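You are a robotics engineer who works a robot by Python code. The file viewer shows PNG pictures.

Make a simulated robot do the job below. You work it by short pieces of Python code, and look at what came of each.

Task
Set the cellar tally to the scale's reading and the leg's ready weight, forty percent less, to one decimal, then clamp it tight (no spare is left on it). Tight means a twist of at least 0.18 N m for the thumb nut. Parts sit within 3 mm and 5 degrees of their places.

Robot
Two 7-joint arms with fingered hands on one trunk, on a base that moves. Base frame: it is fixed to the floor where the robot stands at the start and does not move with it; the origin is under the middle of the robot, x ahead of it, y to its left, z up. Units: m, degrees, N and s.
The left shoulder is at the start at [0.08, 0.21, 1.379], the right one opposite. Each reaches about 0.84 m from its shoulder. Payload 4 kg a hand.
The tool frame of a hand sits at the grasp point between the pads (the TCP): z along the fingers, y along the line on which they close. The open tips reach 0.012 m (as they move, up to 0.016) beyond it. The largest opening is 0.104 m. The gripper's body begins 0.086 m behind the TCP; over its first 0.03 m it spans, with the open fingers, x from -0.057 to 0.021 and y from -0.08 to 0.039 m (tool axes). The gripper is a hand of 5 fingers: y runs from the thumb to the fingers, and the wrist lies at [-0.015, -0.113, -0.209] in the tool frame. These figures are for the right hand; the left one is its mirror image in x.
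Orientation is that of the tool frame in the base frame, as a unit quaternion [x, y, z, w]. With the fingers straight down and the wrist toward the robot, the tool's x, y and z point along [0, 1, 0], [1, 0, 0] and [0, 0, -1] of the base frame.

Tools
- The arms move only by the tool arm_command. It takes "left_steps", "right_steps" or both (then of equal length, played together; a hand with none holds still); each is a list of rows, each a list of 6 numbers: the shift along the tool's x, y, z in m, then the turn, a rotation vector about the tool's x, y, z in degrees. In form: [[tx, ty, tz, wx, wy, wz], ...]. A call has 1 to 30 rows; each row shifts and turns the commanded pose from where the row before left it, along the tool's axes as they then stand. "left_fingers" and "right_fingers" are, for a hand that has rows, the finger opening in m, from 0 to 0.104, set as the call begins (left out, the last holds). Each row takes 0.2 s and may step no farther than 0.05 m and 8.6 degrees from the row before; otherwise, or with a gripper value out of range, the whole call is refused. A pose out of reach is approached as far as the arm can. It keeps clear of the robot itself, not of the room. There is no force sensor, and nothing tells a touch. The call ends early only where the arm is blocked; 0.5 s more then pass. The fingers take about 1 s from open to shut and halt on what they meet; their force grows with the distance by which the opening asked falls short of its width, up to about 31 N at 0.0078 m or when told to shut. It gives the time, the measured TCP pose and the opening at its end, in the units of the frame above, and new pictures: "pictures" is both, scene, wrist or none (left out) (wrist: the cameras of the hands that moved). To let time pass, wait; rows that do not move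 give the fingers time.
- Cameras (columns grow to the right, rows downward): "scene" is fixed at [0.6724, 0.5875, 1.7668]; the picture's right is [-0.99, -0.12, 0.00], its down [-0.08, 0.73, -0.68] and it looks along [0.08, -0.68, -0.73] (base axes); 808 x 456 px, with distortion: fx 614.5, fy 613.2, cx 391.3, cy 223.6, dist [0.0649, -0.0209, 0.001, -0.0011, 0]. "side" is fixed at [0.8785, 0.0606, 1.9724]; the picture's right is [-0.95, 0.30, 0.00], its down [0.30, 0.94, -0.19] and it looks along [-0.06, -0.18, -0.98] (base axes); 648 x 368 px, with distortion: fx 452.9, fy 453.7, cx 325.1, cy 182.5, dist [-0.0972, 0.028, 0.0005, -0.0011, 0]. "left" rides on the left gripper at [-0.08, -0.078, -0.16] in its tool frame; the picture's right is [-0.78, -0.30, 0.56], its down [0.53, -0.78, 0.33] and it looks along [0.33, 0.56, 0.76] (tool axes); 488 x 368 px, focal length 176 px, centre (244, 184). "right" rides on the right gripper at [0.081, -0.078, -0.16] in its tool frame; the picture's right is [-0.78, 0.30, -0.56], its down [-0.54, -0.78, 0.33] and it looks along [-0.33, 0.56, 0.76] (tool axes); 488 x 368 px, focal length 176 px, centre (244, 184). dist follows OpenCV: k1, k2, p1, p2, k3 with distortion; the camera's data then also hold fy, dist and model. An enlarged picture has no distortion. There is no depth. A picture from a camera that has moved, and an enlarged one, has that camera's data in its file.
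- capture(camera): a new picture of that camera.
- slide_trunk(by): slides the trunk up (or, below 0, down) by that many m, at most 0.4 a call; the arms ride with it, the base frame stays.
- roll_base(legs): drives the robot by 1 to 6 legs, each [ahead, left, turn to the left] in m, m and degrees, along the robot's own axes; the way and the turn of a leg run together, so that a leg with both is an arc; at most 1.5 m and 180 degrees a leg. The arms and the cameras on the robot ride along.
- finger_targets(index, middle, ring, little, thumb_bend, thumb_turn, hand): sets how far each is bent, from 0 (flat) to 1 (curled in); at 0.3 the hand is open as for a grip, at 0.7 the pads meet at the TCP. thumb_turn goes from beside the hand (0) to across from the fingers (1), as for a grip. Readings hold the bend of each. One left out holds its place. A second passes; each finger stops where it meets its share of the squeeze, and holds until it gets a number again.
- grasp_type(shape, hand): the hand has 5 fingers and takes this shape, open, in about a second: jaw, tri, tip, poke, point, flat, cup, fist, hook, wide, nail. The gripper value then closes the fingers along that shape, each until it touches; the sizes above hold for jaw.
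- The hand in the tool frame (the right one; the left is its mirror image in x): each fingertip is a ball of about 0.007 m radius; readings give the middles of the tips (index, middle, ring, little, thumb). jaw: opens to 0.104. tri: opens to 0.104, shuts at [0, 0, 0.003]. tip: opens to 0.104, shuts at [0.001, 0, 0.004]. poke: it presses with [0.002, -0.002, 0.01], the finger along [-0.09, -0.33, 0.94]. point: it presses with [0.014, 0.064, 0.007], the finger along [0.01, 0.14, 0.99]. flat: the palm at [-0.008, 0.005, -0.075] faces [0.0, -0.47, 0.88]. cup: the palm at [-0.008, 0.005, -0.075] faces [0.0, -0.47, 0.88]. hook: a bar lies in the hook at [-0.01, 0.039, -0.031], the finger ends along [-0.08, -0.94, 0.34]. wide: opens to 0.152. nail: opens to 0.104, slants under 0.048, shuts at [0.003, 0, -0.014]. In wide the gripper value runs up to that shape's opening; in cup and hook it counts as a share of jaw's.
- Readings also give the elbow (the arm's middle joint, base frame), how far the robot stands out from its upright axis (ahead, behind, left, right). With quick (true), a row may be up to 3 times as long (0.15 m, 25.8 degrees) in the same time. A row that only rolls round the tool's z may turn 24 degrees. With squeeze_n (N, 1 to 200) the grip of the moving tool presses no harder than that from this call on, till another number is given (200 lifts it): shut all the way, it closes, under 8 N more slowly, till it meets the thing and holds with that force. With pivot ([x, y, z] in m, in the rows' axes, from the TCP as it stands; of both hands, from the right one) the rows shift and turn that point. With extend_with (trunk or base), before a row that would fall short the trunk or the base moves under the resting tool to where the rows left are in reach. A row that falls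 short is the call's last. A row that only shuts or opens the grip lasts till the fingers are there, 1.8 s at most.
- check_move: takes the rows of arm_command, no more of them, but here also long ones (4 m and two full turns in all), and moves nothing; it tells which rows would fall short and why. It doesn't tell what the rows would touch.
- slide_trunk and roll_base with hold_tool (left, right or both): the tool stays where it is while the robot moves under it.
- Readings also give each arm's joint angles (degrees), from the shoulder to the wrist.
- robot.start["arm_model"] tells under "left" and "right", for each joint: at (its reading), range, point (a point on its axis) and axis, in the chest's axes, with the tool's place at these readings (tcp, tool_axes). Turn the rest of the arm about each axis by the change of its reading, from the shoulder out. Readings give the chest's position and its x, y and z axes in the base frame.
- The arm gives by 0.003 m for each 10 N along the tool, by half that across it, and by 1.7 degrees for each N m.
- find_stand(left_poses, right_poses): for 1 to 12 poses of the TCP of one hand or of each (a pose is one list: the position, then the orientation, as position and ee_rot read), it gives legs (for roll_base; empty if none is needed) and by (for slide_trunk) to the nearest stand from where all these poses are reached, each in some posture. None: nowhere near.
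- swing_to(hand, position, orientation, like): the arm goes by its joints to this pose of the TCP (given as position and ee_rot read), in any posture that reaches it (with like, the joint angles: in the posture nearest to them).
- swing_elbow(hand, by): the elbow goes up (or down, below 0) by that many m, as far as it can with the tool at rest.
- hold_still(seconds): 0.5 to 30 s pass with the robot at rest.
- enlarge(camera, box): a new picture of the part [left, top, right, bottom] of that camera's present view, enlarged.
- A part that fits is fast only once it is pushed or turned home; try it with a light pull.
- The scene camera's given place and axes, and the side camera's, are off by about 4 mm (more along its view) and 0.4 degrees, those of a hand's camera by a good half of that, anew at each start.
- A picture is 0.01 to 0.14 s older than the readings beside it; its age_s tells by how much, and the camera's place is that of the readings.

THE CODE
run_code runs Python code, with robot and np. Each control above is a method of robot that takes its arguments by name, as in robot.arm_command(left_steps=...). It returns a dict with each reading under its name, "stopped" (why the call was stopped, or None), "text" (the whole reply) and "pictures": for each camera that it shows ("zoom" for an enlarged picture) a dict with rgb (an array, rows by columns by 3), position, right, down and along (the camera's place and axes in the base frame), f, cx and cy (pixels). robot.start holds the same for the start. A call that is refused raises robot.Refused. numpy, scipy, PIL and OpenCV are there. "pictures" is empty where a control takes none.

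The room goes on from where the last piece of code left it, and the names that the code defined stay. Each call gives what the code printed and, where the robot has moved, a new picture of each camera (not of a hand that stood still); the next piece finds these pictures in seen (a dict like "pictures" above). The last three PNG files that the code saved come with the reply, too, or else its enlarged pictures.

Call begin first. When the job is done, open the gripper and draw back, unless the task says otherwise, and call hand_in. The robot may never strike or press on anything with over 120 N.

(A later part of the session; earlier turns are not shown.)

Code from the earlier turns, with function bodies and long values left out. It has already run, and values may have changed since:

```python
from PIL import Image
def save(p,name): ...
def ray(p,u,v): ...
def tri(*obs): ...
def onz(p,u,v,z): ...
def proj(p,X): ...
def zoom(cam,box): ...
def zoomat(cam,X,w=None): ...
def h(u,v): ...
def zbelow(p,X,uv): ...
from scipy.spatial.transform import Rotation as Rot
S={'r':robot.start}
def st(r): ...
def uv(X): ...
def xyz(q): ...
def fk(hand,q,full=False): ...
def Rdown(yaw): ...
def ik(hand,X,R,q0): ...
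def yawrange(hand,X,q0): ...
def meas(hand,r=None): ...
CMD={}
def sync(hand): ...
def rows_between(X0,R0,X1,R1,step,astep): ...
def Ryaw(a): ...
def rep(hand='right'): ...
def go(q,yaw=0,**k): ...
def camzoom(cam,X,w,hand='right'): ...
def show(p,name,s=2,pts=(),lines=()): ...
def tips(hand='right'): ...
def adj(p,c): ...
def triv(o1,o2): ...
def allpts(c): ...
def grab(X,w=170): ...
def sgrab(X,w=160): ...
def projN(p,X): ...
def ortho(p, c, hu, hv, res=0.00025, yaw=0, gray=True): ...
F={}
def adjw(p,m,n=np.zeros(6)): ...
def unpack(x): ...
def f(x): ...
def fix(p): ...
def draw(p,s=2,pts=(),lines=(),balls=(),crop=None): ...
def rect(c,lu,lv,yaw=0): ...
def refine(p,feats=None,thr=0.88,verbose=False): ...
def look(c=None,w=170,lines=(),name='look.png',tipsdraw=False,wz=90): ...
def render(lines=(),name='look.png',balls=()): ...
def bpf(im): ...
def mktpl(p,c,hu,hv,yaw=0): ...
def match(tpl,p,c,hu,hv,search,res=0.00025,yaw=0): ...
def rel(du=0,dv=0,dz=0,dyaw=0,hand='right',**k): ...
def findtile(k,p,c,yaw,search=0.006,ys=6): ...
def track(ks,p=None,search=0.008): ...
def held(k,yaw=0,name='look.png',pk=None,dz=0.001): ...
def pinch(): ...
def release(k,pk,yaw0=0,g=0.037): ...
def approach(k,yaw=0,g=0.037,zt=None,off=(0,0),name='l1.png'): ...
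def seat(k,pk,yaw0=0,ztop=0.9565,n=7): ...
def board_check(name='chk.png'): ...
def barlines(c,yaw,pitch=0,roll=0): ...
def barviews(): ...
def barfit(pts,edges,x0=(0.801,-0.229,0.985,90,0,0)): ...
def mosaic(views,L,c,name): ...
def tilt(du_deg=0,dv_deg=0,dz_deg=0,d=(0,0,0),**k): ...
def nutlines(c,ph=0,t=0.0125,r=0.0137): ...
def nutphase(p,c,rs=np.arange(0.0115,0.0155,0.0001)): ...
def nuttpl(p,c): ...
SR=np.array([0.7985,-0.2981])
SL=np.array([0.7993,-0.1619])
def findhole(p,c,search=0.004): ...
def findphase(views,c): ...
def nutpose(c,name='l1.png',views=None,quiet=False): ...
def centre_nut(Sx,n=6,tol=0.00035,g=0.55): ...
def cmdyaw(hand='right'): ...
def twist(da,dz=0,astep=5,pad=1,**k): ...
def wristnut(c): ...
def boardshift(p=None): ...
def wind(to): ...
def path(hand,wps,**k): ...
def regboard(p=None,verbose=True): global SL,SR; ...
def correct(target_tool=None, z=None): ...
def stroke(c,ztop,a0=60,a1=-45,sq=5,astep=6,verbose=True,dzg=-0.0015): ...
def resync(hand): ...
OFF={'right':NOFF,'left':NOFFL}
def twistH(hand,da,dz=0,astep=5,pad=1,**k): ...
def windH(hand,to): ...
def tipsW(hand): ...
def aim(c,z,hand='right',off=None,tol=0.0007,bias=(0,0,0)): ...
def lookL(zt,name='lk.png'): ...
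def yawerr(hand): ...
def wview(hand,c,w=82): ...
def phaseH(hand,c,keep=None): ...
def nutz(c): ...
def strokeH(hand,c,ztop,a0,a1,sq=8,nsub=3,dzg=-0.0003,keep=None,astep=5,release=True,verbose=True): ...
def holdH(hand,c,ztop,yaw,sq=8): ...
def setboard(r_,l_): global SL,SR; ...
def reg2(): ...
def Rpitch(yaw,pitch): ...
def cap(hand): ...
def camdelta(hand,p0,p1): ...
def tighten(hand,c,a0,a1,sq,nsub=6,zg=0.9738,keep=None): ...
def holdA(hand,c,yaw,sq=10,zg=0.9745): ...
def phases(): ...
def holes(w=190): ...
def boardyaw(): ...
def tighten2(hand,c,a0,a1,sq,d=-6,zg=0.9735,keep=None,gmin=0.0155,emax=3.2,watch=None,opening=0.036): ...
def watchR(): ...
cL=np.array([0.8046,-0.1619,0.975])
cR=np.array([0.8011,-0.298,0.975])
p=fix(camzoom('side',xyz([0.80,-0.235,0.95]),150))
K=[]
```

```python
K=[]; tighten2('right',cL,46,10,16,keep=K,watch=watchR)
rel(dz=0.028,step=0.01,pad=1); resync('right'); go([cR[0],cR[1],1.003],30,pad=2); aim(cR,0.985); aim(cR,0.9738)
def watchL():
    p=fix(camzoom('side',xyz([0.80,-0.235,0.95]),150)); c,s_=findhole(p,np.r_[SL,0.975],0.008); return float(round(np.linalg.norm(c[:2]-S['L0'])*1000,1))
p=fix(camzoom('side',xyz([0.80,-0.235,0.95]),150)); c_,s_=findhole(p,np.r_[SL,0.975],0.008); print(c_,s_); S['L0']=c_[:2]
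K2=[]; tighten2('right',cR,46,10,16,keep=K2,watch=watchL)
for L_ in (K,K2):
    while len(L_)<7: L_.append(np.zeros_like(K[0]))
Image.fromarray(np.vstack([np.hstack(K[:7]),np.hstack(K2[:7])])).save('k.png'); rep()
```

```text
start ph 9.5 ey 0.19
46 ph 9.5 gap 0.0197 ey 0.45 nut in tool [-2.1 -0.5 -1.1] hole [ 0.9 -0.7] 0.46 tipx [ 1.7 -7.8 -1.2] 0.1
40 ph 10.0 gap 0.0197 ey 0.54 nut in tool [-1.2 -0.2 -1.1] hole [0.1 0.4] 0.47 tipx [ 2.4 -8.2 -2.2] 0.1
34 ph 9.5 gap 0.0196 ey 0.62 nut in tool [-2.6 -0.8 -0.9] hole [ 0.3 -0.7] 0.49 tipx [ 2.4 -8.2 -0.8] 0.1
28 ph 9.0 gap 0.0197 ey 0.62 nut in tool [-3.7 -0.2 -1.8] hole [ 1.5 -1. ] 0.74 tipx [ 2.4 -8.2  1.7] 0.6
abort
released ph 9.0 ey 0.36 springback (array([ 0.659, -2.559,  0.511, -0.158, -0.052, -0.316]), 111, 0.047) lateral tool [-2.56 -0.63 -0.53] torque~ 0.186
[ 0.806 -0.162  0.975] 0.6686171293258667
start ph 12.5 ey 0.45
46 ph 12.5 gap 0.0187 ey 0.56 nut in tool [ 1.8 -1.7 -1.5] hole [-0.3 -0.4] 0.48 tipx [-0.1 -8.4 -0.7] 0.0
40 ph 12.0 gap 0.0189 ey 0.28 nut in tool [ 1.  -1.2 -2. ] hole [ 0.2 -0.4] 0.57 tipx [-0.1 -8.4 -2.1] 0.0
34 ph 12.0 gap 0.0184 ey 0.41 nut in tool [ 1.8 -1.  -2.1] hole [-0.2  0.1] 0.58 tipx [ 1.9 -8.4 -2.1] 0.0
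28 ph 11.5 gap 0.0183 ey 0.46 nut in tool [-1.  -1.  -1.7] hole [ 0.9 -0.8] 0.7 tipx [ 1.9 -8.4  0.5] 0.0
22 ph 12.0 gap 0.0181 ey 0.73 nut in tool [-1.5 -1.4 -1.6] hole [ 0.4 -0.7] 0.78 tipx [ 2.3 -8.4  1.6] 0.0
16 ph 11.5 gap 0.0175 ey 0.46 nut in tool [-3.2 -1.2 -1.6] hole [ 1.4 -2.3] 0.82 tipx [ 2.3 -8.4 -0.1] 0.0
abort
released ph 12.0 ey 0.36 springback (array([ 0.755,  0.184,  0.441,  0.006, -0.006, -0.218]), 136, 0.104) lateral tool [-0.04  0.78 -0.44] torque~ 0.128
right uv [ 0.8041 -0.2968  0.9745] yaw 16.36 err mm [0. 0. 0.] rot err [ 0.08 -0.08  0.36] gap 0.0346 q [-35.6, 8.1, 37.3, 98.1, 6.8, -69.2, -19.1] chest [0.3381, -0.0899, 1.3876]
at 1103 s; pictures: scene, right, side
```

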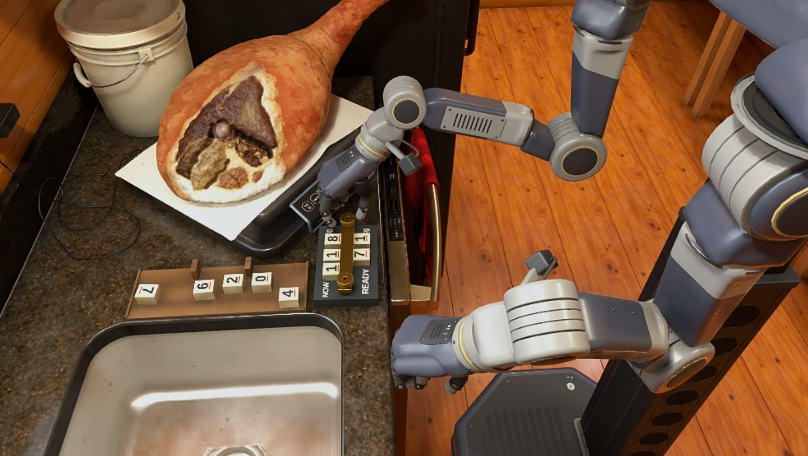

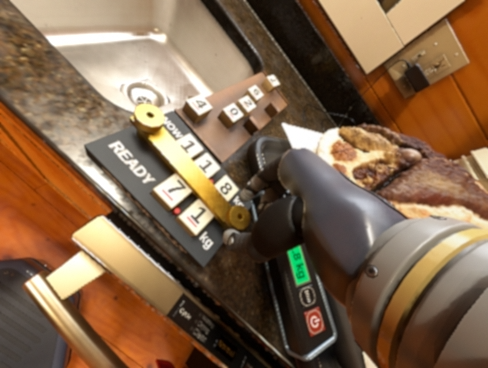

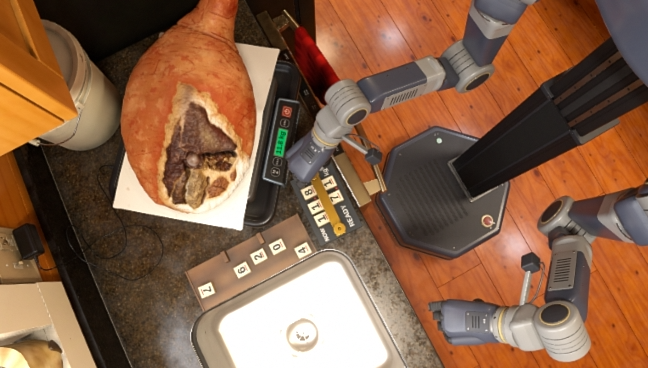

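```python
rel(dz=0.03,step=0.01,pad=1); resync('right'); go([0.77,-0.27,1.04],15,pad=1)
st(robot.grasp_type(shape='tri',hand='right')); print(S['r']['right_fingertips'],S['r']['right_bend'])
rel(fingers=0.026,pad=5); print(S['r']['right_finger_gap'],S['r']['right_fingertips'],S['r']['right_bend'])
rel(fingers=0.036,pad=4); print(S['r']['right_finger_gap'],S['r']['right_fingertips'],S['r']['right_bend'])
p=holes(); phases()
X,R=meas('right'); t=np.array(S['r']['right_fingertips']); b=[(X+R@x,0.006) for x in t]
ps=fix(sgrab(uv(X),135)); pw=fix(grab(uv(X),130))
Image.fromarray(np.hstack([draw(ps,2,balls=b,crop=(X,760,700)),draw(pw,2,balls=b,crop=(X,760,700))])).save('a.png')
```

```text
[[0.0079, 0.057, 0.0034], [-0.0091, 0.0544, 0.0036], [-0.0249, -0.0071, -0.0543], [-0.0355, -0.0079, -0.0624], [-0.0002, -0.0585, 0.0018]] [0.31, 0.33, 0.95, 0.96, 0.34, 0.98]
0.0259 [[0.0087, 0.0203, 0.0041], [-0.0089, 0.0193, 0.0028], [-0.0254, -0.0068, -0.0563], [-0.0357, -0.0082, -0.0612], [0.0003, -0.0205, 0.0037]] [0.6, 0.6, 0.95, 0.96, 0.61, 1.0]
0.0345 [[0.0087, 0.0239, 0.0037], [-0.0087, 0.0247, 0.0037], [-0.0254, -0.0068, -0.0563], [-0.0357, -0.0082, -0.0612], [0.0005, -0.0259, 0.0026]] [0.56, 0.57, 0.95, 0.96, 0.57, 1.0]
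R [ 0.801  -0.2986] 0.62 L [ 0.806  -0.1625] 0.93 d 0.1361
[(array([ 0.8009, -0.2986,  0.975 ]), 0.65, 11.5, 13.3), (array([ 0.806 , -0.1625,  0.975 ]), 0.93, 8.5, 10.3)]
at 1110 s; pictures: scene, right, side, a.png
```

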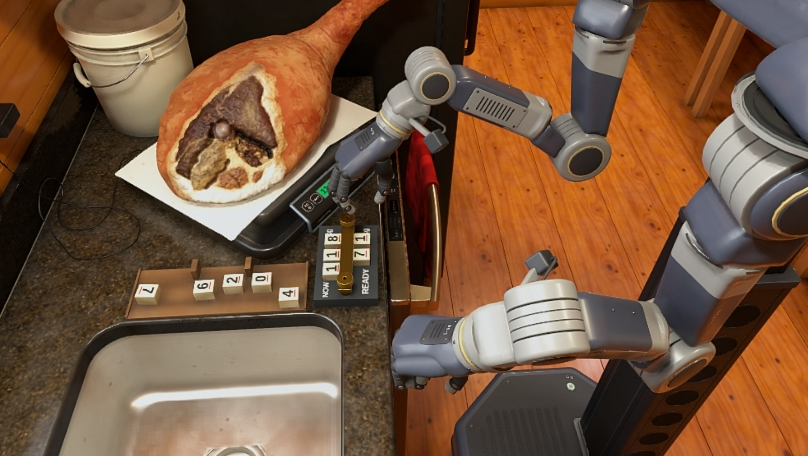

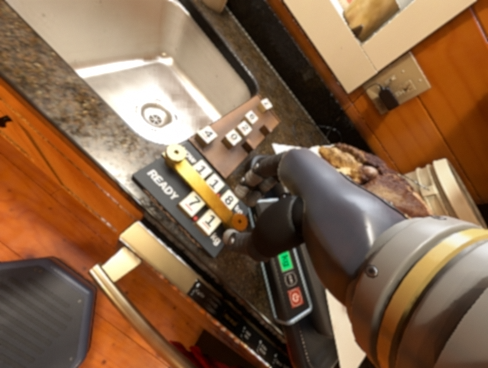

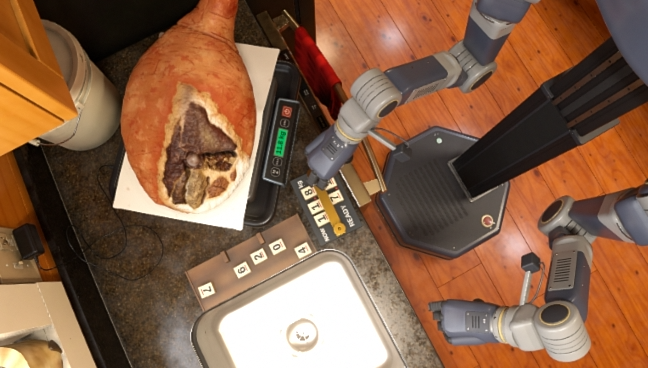

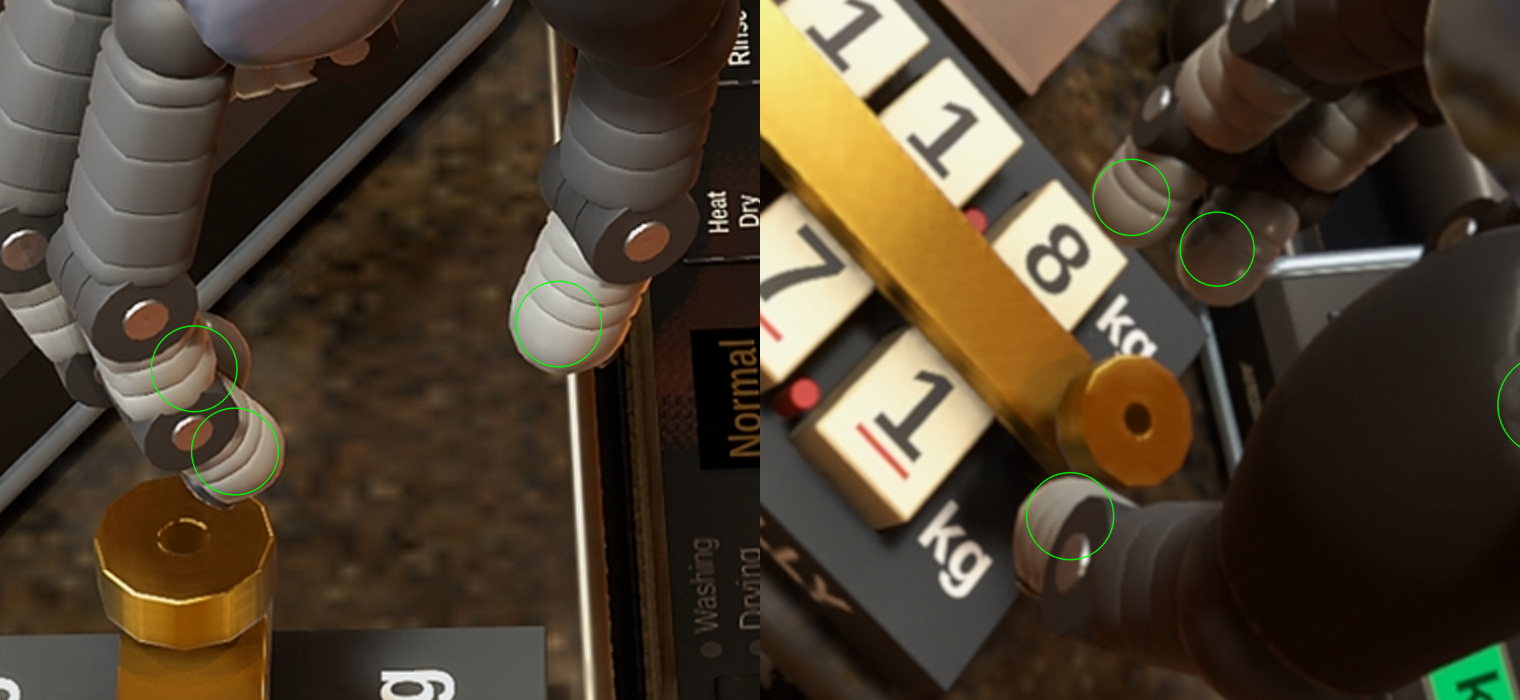

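```python
OFF['right']=np.array([0.0003,-0.0005,0])
cR=np.array([0.801,-0.2986,0.975]); cL=np.array([0.806,-0.1625,0.975])
go([cR[0],cR[1],1.003],28,pad=2); aim(cR,0.985); aim(cR,0.9740)
p=fix(camzoom('side',xyz([0.80,-0.235,0.95]),150)); c_,s_=findhole(p,np.r_[SL,0.975],0.008); print(c_,s_); S['L0']=c_[:2]
K=[]; tighten2('right',cR,28,-8,20,keep=K,watch=watchL,gmin=0.012,emax=4,zg=0.9737)
while len(K)<8: K.append(np.zeros_like(K[0]))
Image.fromarray(np.vstack([np.hstack(K[:4]),np.hstack(K[4:8])])).save('k2.png'); rep()
```

```text
[ 0.806  -0.1621  0.975 ] 0.6703869104385376
start ph 12.0 ey 0.36
28 ph 12.0 gap 0.0185 ey 0.36 nut in tool [-0.1 -0.1 -0. ] hole [-1.  -0.5] 0.82 tipx [ 9.1 -8.9  1.4] 0.1
22 ph 11.5 gap 0.0186 ey 0.73 nut in tool [ 0.2  1.1 -0.8] hole [ 0.2 -0.5] 0.86 tipx [10.5 -9.9 -1.3] 0.0
16 ph 12.0 gap 0.0178 ey 0.55 nut in tool [-1.  -0.7 -1.7] hole [-0.1 -0.3] 0.87 tipx [10.5 -9.9 -2.4] 0.0
10 ph 11.0 gap 0.0177 ey 0.74 nut in tool [-0.1 -0.3 -0.2] hole [ 0.2 -0.3] 0.88 tipx [10.5 -9.9 -3.9] 0.0
4 ph 10.5 gap 0.0171 ey 0.75 nut in tool [-0.4  0.9  0. ] hole [ 1.5 -0.1] 0.85 tipx [10.5 -9.9 -3.9] 0.0
-2 ph 11.0 gap 0.0169 ey 0.81 nut in tool [ 1.4 -0.  -1.2] hole [ 0.4 -0.5] 0.82 tipx [ 8.  -9.  -3.1] 0.0
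-8 ph 7.0 gap 0.0169 ey 0.88 nut in tool [ 1.6 -0.3 -1.3] hole [0.1 0. ] 0.8 tipx [ 8.  -9.  -3.1] 0.0
released ph 8.0 ey 0.39 springback (array([ 0.412,  1.959,  0.53 ,  0.142,  0.117, -0.35 ]), 168, 0.163) lateral tool [ 2.    0.15 -0.53] torque~ 0.206
right uv [ 0.8028 -0.2986  0.9755] yaw -7.61 err mm [0. 0. 0.] rot err [-0.09 -0.07  0.39] gap 0.0356 q [-44.4, 6.8, 36.3, 99.2, -14.0, -68.8, 15.9] chest [0.3383, -0.0887, 1.3891]
at 1126 s; pictures: scene, right, side, k2.png
```

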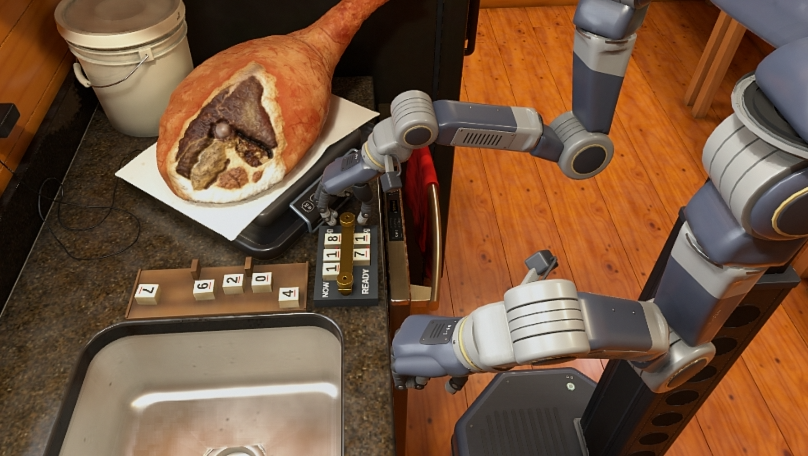

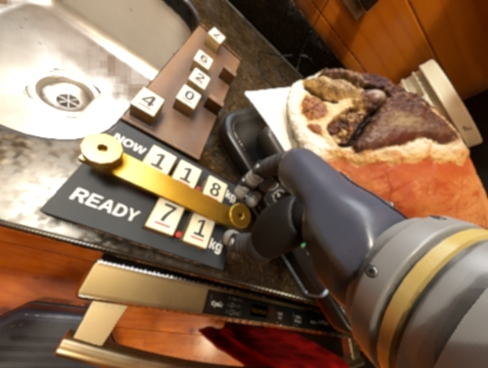

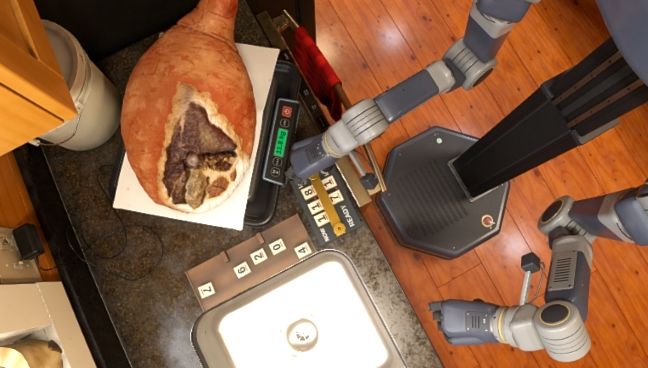

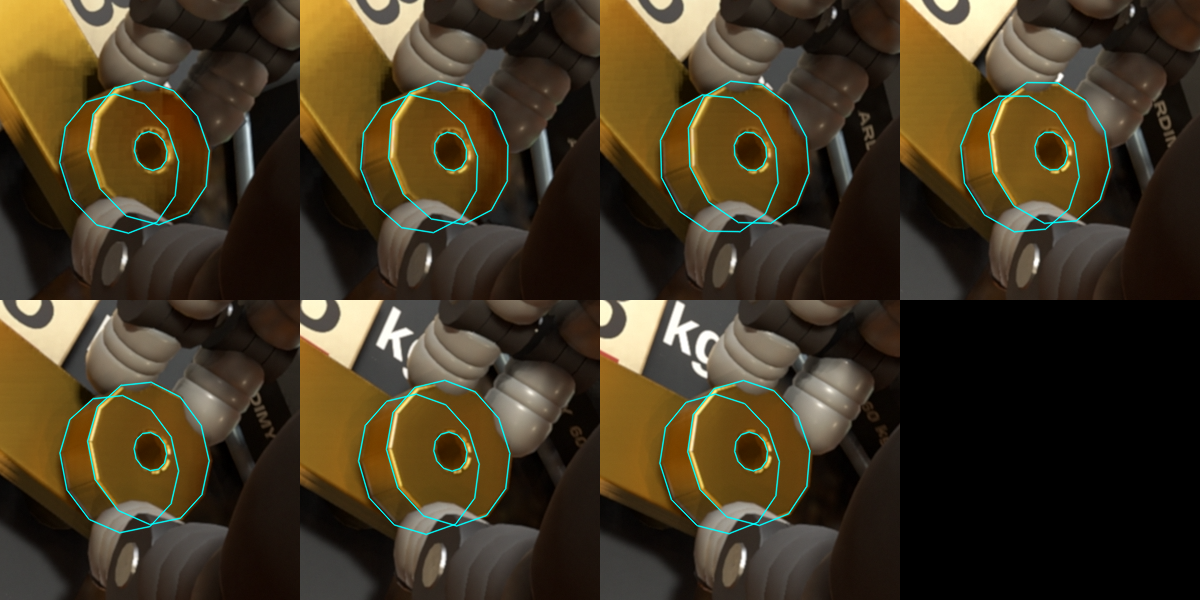

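```python
K=[]; tighten2('right',cR,32,-22,26,keep=K,watch=watchL,gmin=0.012,emax=4,zg=0.9737)
while len(K)<10: K.append(np.zeros_like(K[0]))
Image.fromarray(np.vstack([np.hstack(K[:5]),np.hstack(K[5:10])])).save('k3.png'); rep()
```

```text
start ph 8.0 ey 0.41
32 ph 7.5 gap 0.0168 ey 0.51 nut in tool [ 2.7  0.  -2. ] hole [-1.1  0.5] 0.82 tipx [ 8.5 -7.9 -0.3] 0.0
26 ph 7.5 gap 0.0157 ey 0.41 nut in tool [ 0.2 -1.5 -1. ] hole [-0.4 -0.1] 0.82 tipx [ 8.8 -9.1 -1.2] 0.0
20 ph 7.0 gap 0.0153 ey 0.37 nut in tool [-1.9 -0.5 -1.2] hole [ 1.2 -1.2] 0.86 tipx [ 8.8 -9.1 -2.2] 0.0
14 ph 7.0 gap 0.0152 ey 0.87 nut in tool [-1.7 -0.5 -1.3] hole [ 0.8 -0.9] 0.87 tipx [10.6 -9.1 -3.7] 0.0
8 ph 7.0 gap 0.0148 ey 0.76 nut in tool [-1.6  0.7 -1.5] hole [ 0.8 -0.1] 0.87 tipx [ 10.3 -10.5  -4.3] 0.1
2 ph 2.5 gap 0.0147 ey 1.12 nut in tool [-1.1  1.4 -1.5] hole [ 1.2 -0.5] 0.84 tipx [ 10.3 -10.5  -3.5] 1.0
-4 ph 22.5 gap 0.0147 ey 1.34 nut in tool [-2.   0.1 -1.4] hole [ 0.1 -1.2] 0.82 tipx [  8.8 -11.1   1.2] 1.0
-10 ph 19.0 gap 0.0147 ey 1.42 nut in tool [-2.8  1.6 -1.3] hole [ 1.5 -2. ] 0.8 tipx [  9.6 -10.4  -0.2] 1.0
-16 ph 14.5 gap 0.0146 ey 1.59 nut in tool [-2.1  1.2 -1.3] hole [ 1.  -1.6] 0.78 tipx [  9.6 -10.4  -0.2] 1.7
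-22 ph 11.5 gap 0.0148 ey 1.18 nut in tool [-4.1 -0.8 -1.4] hole [ 0.2 -4. ] 0.73 tipx [  7.9 -10.4  -2.4] 4.5
abort
released ph 13.0 ey 0.35 springback (array([-0.48 , -3.253,  0.691, -0.236,  0.019, -0.934]), 166, 0.1) lateral tool [-3.2   0.75 -0.7 ] torque~ 0.549
right uv [ 0.8021 -0.3036  0.9732] yaw -21.65 err mm [0. 0. 0.] rot err [0.2  0.11 0.35] gap 0.0365 q [-47.5, 8.7, 36.2, 97.3, -25.0, -72.9, 33.0] chest [0.3383, -0.0887, 1.3894]
at 1142 s; pictures: scene, right, side, k3.png
```

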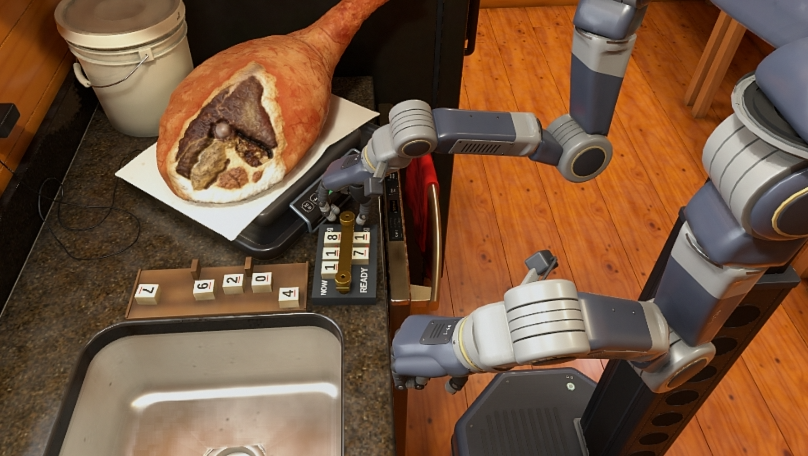

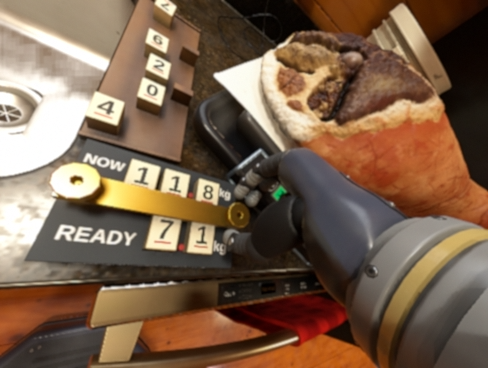

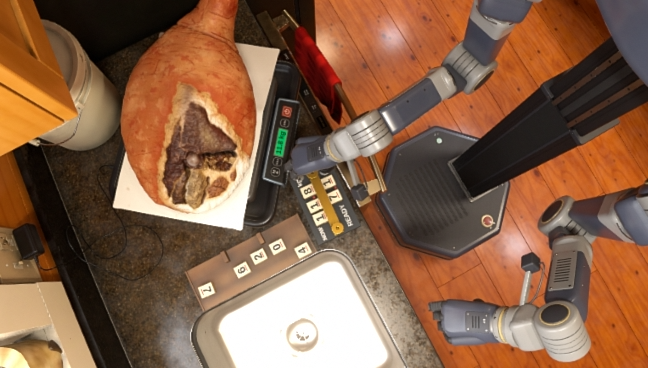

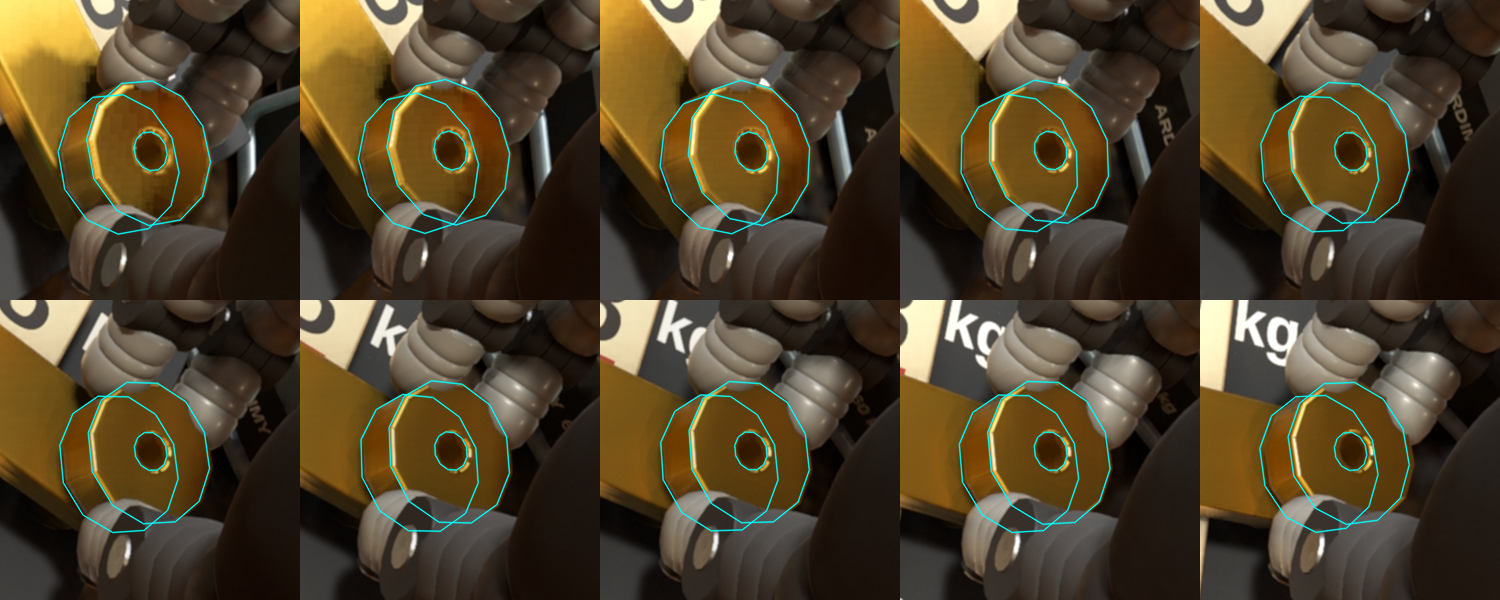

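```python
rel(dz=0.028,step=0.01,pad=1); resync('right'); windH('right',5); p=holes(); print(S['byaw']); phases()
cL=np.array([SL[0]+0.0001,SL[1]-0.0004,0.975])
go([cL[0],cL[1],1.003],8,pad=2); aim(cL,0.985); aim(cL,0.9740)
def holesD():
    p=fix(camzoom('side',xyz([0.80,-0.235,0.95]),150)); r_,s1=findhole(p,np.r_[SR,0.975],0.008)
    p2=fix(sgrab([0.79,-0.2,0.95],150)); l_,s2=findhole(p2,np.r_[SL,0.975],0.008)
    print('R',r_[:2],round(s1,2),'L',l_[:2],round(s2,2),'d',round(np.linalg.norm(r_-l_),4))
    if abs(np.linalg.norm(r_-l_)-0.136)<0.001 and min(s1,s2)>0.5: setboard(r_[:2]+[-0.0001,0.0002],l_[:2]+[-0.0001,0.0004])
rel(fingers=0.0,squeeze=16,pad=5); print(S['r']['right_finger_gap'])
for i in range(4):
    d=np.array([0.7995,-0.1620])-SL; n=np.linalg.norm(d)
    if n<0.0018: break
    d=d*min(1,0.005/n); rel(du=d[0],dv=d[1],step=0.002,pad=1); resync('right'); print(uv(meas('right')[0]),S['r']['right_finger_gap']); holesD()
    if S['r']['right_finger_gap']<0.013: break
S['r']=robot.arm_command(right_steps=[[0]*6]*4,right_fingers=0.036); resync('right'); rep(); holesD()
```

```text
R [ 0.801  -0.3015] 0.69 L [ 0.8091 -0.1658] 0.96 d 0.136
-3.0782120141622222
[(array([ 0.8009, -0.3015,  0.975 ]), 0.73, 12.5, 15.6), (array([ 0.809 , -0.1656,  0.975 ]), 0.96, 7.5, 10.6)]
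0.0174
[ 0.809  -0.1668  0.9743] 0.0175
R [ 0.801  -0.3011] 0.88 L [ 0.8082 -0.1654] 0.87 d 0.136
[ 0.8031 -0.1639  0.975 ] 0.0174
R [ 0.8013 -0.2994] 0.89 L [ 0.8032 -0.1633] 0.72 d 0.136
[ 0.8003 -0.164   0.9753] 0.0155
R [ 0.8014 -0.2983] 0.88 L [ 0.8    -0.1624] 0.73 d 0.136
right uv [ 0.7987 -0.1628  0.9746] yaw 8.19 err mm [0. 0. 0.] rot err [ 0.32 -0.01  0.19] gap 0.0371 q [-53.8, 13.9, 30.0, 91.7, -16.6, -67.8, 16.0] chest [0.3395, -0.0899, 1.3894]
R [ 0.8014 -0.2983] 0.88 L [ 0.7998 -0.1622] 0.52 d 0.1361
at 1155 s; pictures: scene, right, side, 1976_zoom.png, 1978_zoom.png, 1979_zoom.png
```

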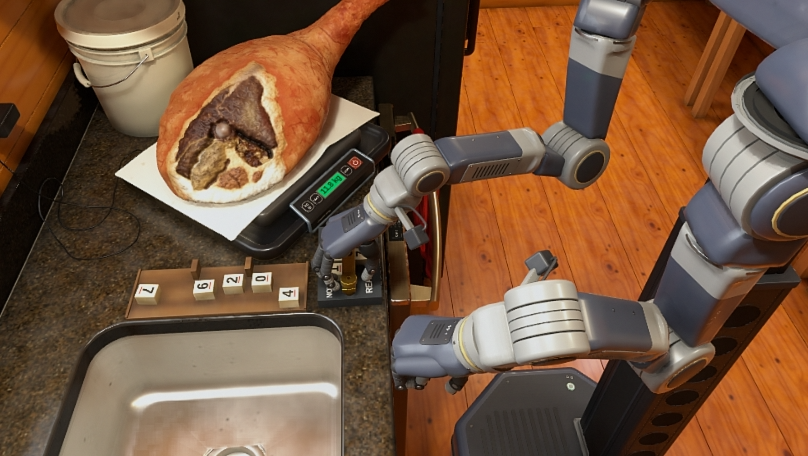

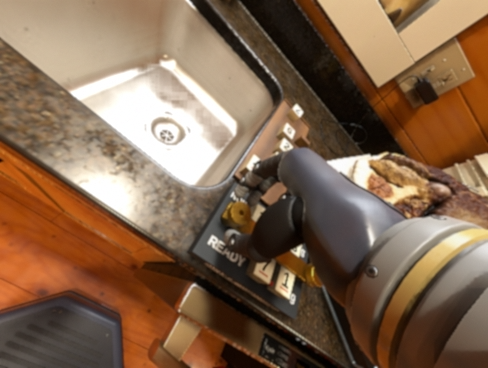

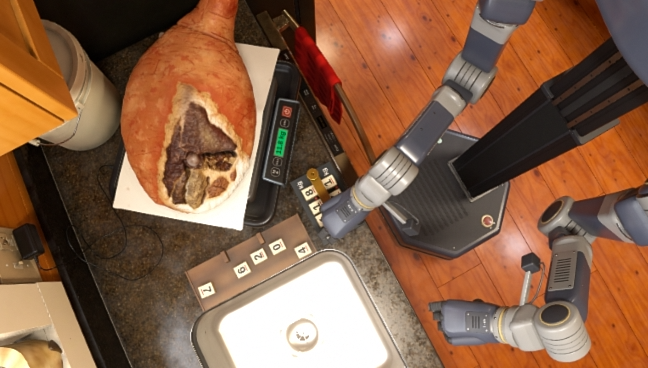

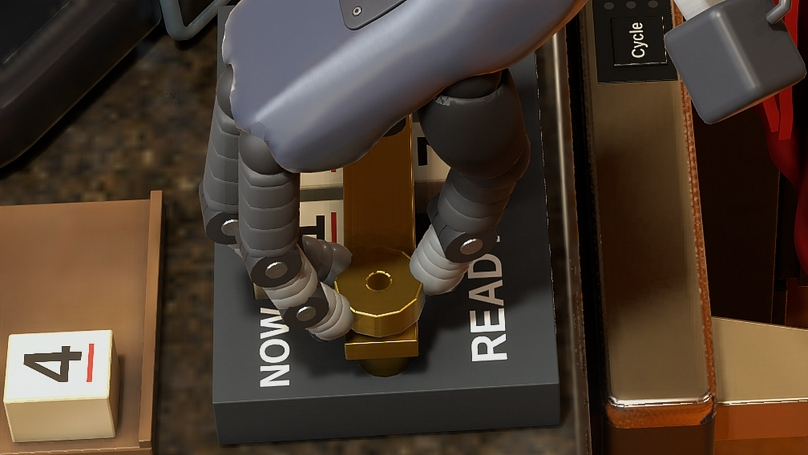

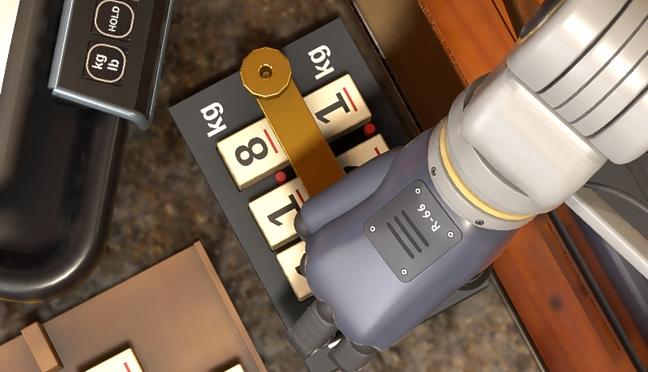

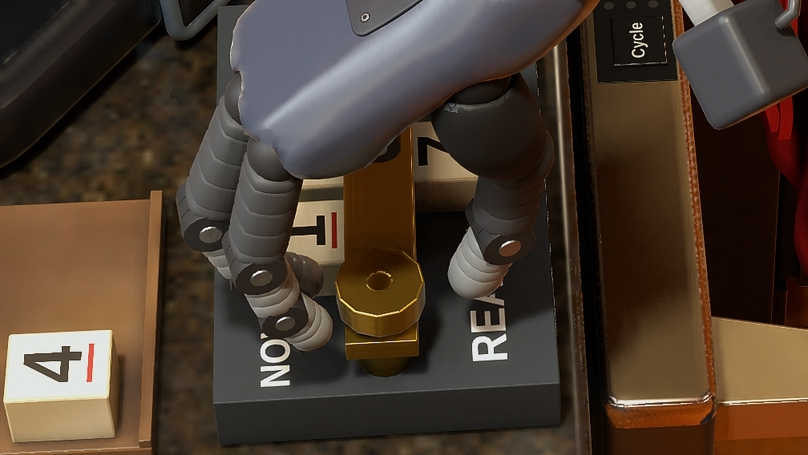

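```python
cL=np.array([0.7998,-0.1622,0.975]); S['R0']=np.array([0.8014,-0.2983])
K=[]; tighten2('right',cL,34,-20,26,keep=K,watch=watchR,gmin=0.012,emax=4,zg=0.9737)
while len(K)<10: K.append(np.zeros_like(K[0]))
Image.fromarray(np.vstack([np.hstack(K[:5]),np.hstack(K[5:10])])).save('k4.png'); rep()
```

```text
start ph 12.0 ey 0.26
34 ph 12.0 gap 0.017 ey 0.26 nut in tool [ 0.8  0.9 -0.1] hole [-1.   0.6] 0.82 tipx [10.4 -9.2  0.8] 0.0
28 ph 12.0 gap 0.0157 ey 0.36 nut in tool [-1.   1.5 -0. ] hole [ 0.4 -0.2] 0.72 tipx [ 9.9 -8.5 -0.7] 0.0
22 ph 11.0 gap 0.0161 ey 0.57 nut in tool [-2.4  0.3 -1.2] hole [ 0.9 -1.8] 0.68 tipx [ 9.4 -8.5 -1.5] 0.0
16 ph 11.0 gap 0.0158 ey 0.71 nut in tool [ 0.6 -0.9 -1.3] hole [-1.3  0.4] 0.7 tipx [ 9.3 -7.5 -2.7] 0.0
10 ph 10.5 gap 0.0154 ey 0.83 nut in tool [-0.6  0.2 -0.8] hole [-1.3  0.4] 0.67 tipx [ 8.9 -8.  -2.9] 0.2
4 ph 9.0 gap 0.0155 ey 1.24 nut in tool [-3.3  2.9 -0.6] hole [ 2.1 -2. ] 0.72 tipx [ 8.9 -8.1 -3.2] 1.1
-2 ph 1.0 gap 0.016 ey 1.29 nut in tool [-4.5  2.  -0.8] hole [ 2.7 -1.7] 0.72 tipx [  9.4 -11.1  -0.5] 1.8
abort
released ph 2.0 ey 0.56 springback (array([-0.431, -3.006, -0.405, -0.148,  0.201, -0.811]), 97, 0.119) lateral tool [-3.02 -0.36  0.4 ] torque~ 0.477
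right uv [ 0.8007 -0.1641  0.9734] yaw -1.44 err mm [0. 0. 0.] rot err [ 0.07 -0.09  0.56] gap 0.0354 q [-57.0, 15.7, 31.3, 89.9, -25.2, -70.0, 28.0] chest [0.3379, -0.0878, 1.3883]
at 1168 s; pictures: scene, right, side, k4.png
```

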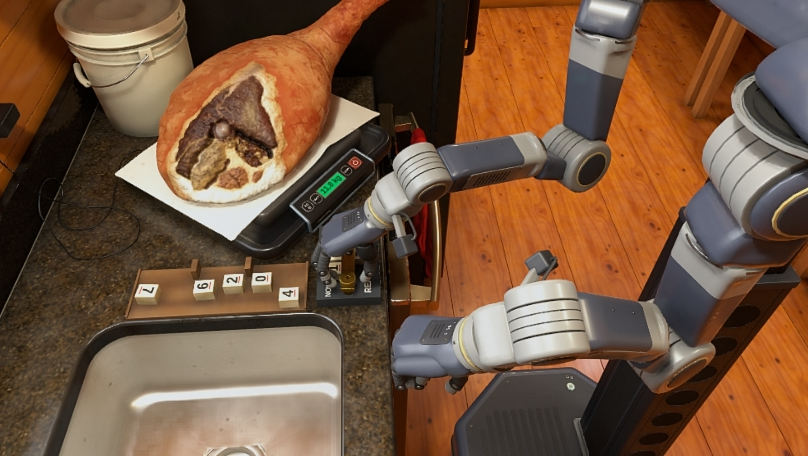

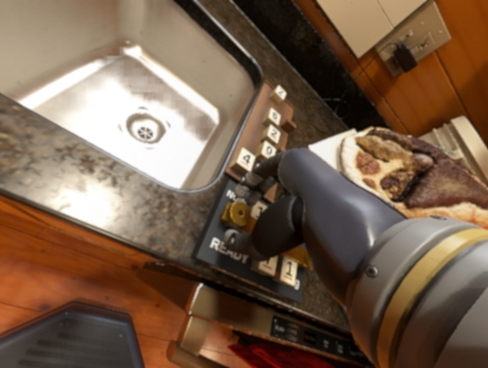

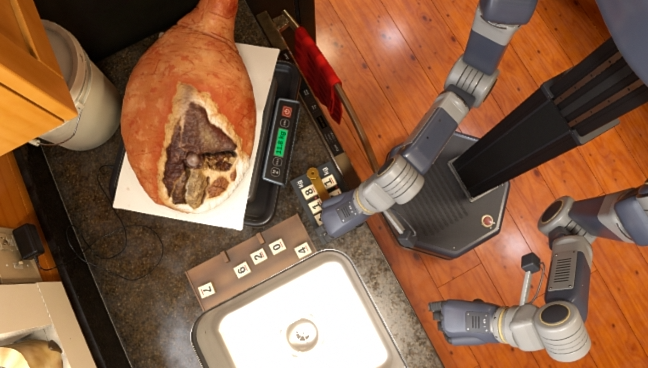

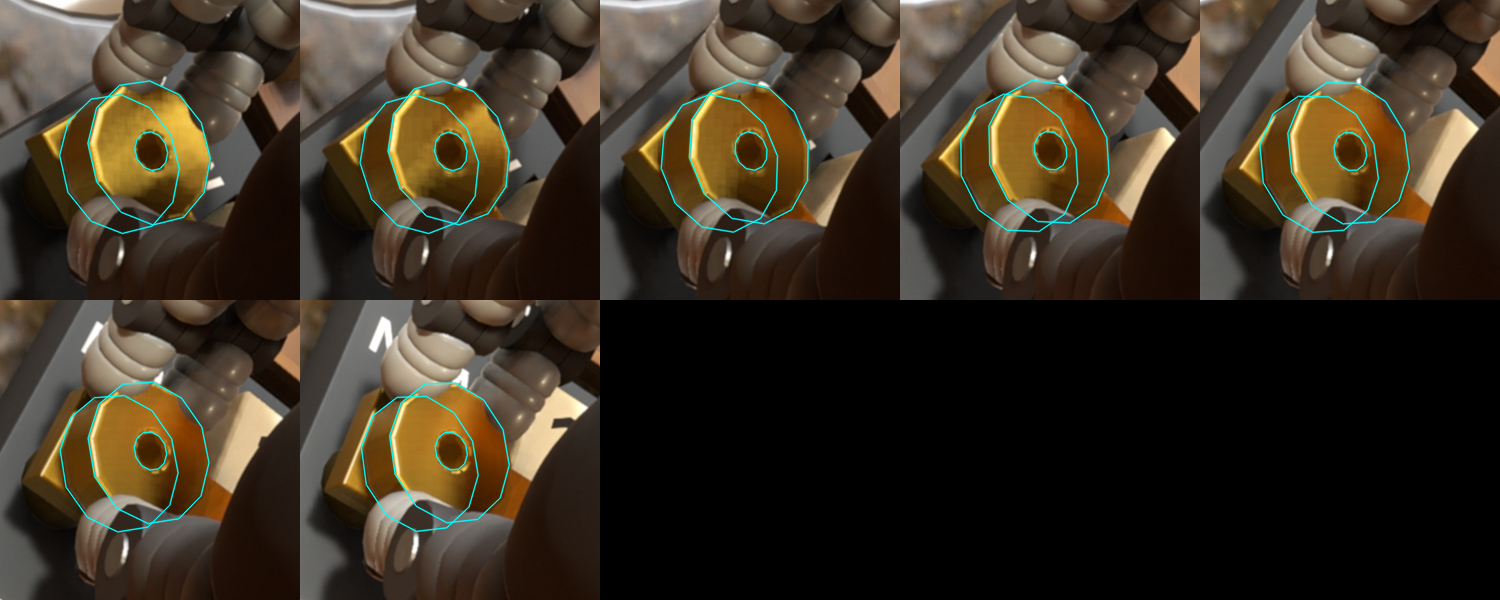

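```python
holesD(); cL=np.array([SL[0]+0.0001,SL[1]-0.0004,0.975]); S['R0']=SR+[0.0001,-0.0002]
K=[]; tighten2('right',cL,36,-12,26,keep=K,watch=watchR,gmin=0.012,emax=5.2,zg=0.9737)
while len(K)<10: K.append(np.zeros_like(K[0]))
Image.fromarray(np.vstack([np.hstack(K[:5]),np.hstack(K[5:10])])).save('k5.png'); rep()
```

```text
R [ 0.8003 -0.2997] 0.88 L [ 0.8018 -0.1637] 0.74 d 0.136
start ph 2.5 ey 0.01
36 ph 2.5 gap 0.0133 ey 0.26 nut in tool [-0.6 -2.4 -1.5] hole [ 0.  -0.9] 0.7 tipx [ 7.4 -7.  -1.5] 0.0
30 ph 2.0 gap 0.0133 ey 0.51 nut in tool [ 1.2 -2.6 -1.1] hole [-0.2 -0.6] 0.76 tipx [ 8.5 -4.1 -1.5] 0.0
24 ph 2.0 gap 0.0109 ey 0.62 nut in tool [ 0.8 -1.3 -0.7] hole [ 0.7 -0.3] 0.69 tipx [11.6 -5.6 -2.4] 0.0
abort
released ph 2.0 ey 0.52 springback (array([-1.048,  0.897,  0.191, -0.022,  0.09 , -0.188]), 113, 0.044) lateral tool [ 1.25 -0.58 -0.19] torque~ 0.111
right uv [ 0.8037 -0.1645  0.974 ] yaw 24.52 err mm [0. 0. 0.] rot err [0.07 0.09 0.52] gap 0.0381 q [-47.5, 14.8, 30.3, 90.9, -2.6, -67.0, -8.1] chest [0.3374, -0.0876, 1.3897]
at 1177 s; pictures: scene, right, side, k5.png
```

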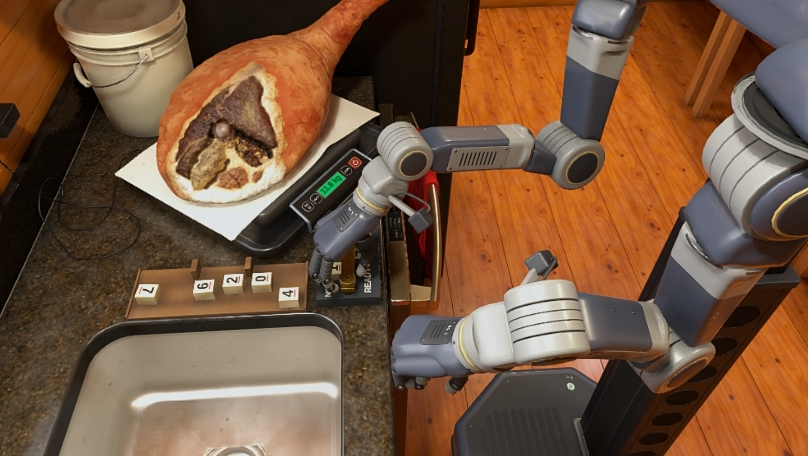

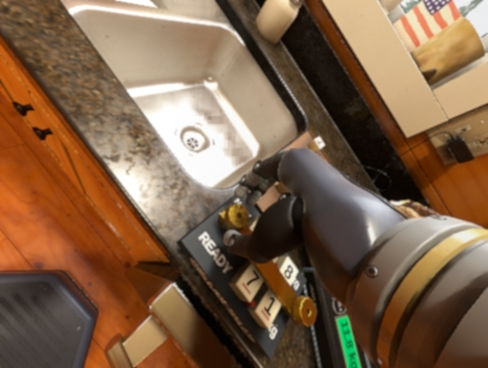

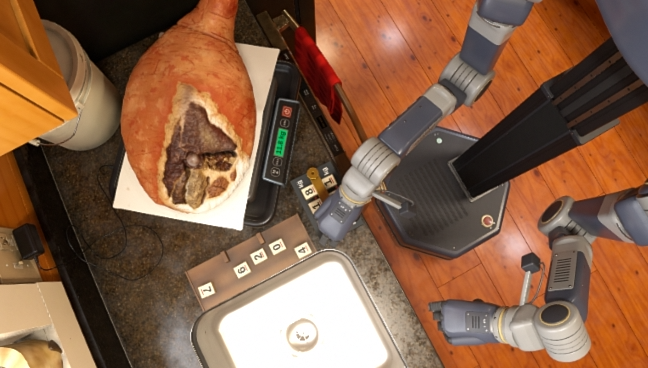

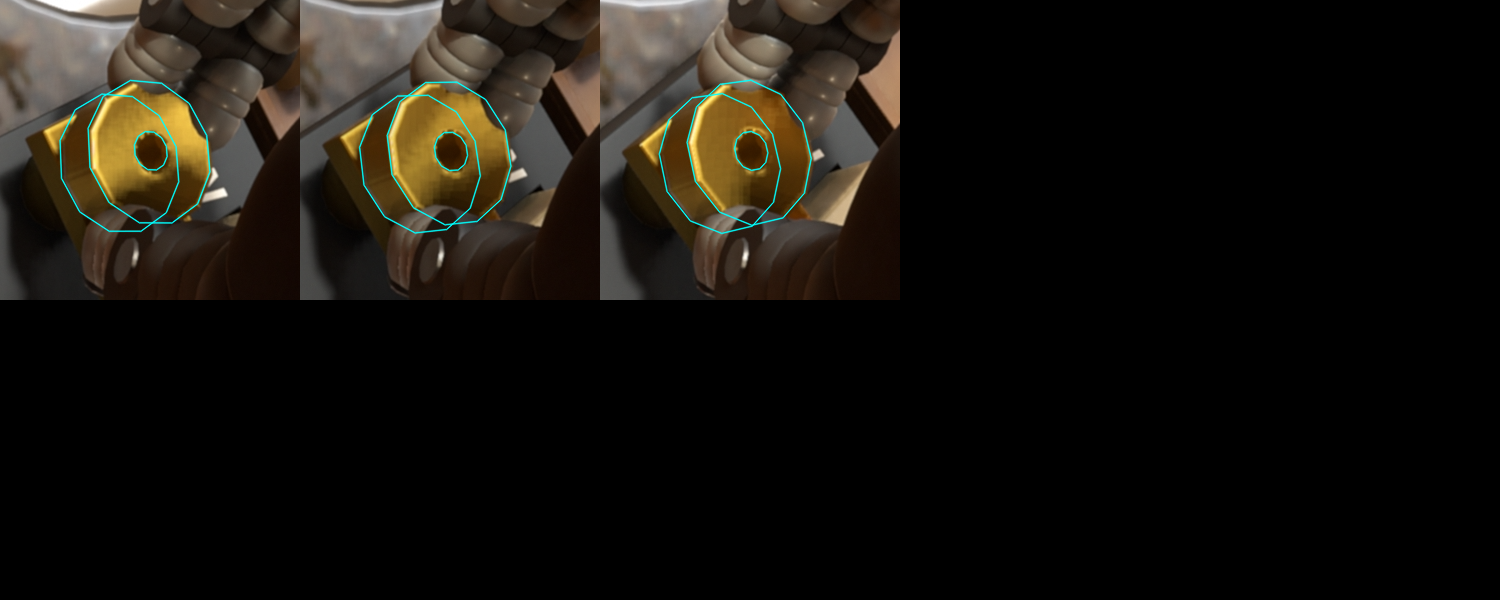

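```python
K=[]; OFF['right']=np.array([0.0003,0.0002,0]); tighten2('right',cL,28,-20,24,keep=K,watch=watchR,gmin=0.012,emax=5.2,zg=0.9735)
while len(K)<10: K.append(np.zeros_like(K[0]))
Image.fromarray(np.vstack([np.hstack(K[:5]),np.hstack(K[5:10])])).save('k6.png'); rep()
```

```text
start ph 2.0 ey 0.46
28 ph 2.0 gap 0.0175 ey 0.46 nut in tool [-0.3  0.1 -0.9] hole [ 1.9 -0.5] 0.71 tipx [ 9.1 -8.9  0.4] 0.0
22 ph 2.0 gap 0.017 ey 0.41 nut in tool [ 1.  -0.6 -1.2] hole [-0.4  0.5] 0.64 tipx [ 8.4 -8.9 -0.7] 0.0
16 ph 1.5 gap 0.0161 ey 0.46 nut in tool [ 0.7 -0.2 -1.2] hole [-0.3  0.3] 0.7 tipx [  8.4 -10.2  -2.3] 0.0
10 ph 2.0 gap 0.0157 ey 0.42 nut in tool [ 0.6 -1.5 -1.3] hole [-0.9  0. ] 0.76 tipx [ 8.4 -8.9 -3.7] 0.0
4 ph 1.5 gap 0.0155 ey 0.75 nut in tool [-1.1  0.3 -1.4] hole [ 0.9 -0.8] 0.78 tipx [ 8.8 -8.9 -3.1] 0.0
-2 ph 0.5 gap 0.0151 ey 0.81 nut in tool [-0.9 -1.8 -0.6] hole [-0.8  1.1] 0.79 tipx [ 8.8 -8.9 -1.6] 0.0
-8 ph 28.5 gap 0.0151 ey 1.29 nut in tool [-3.3 -1.2 -0.6] hole [-0.1 -1.2] 0.86 tipx [ 8.8 -8.9 -1.6] 0.7
-14 ph 23.0 gap 0.0155 ey 1.45 nut in tool [-3.1 -0.  -1.7] hole [ 1.6 -1.7] 0.88 tipx [ 8.8 -8.9 -1.5] 1.5
-20 ph 23.0 gap 0.005 ey 0.31 nut in tool [ 2.5 -8.5  1.1] hole [-4.   1.2] 0.28 tipx [ 6.  -9.5 10.1] 3.5
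abort
released ph 19.5 ey 0.47 springback (array([-2.853,  2.939, -2.151,  0.344,  0.343,  0.284]), 112, 0.116) lateral tool [ 1.81 -3.67  2.16] torque~ -0.167
right uv [ 0.8023 -0.1639  0.9736] yaw -19.53 err mm [0. 0. 0.] rot err [ 0.16 -0.04  0.47] gap 0.0365 q [-59.7, 20.3, 31.4, 84.7, -37.9, -76.6, 48.2] chest [0.3388, -0.0888, 1.3896]
at 1191 s; pictures: scene, right, side, k6.png
```

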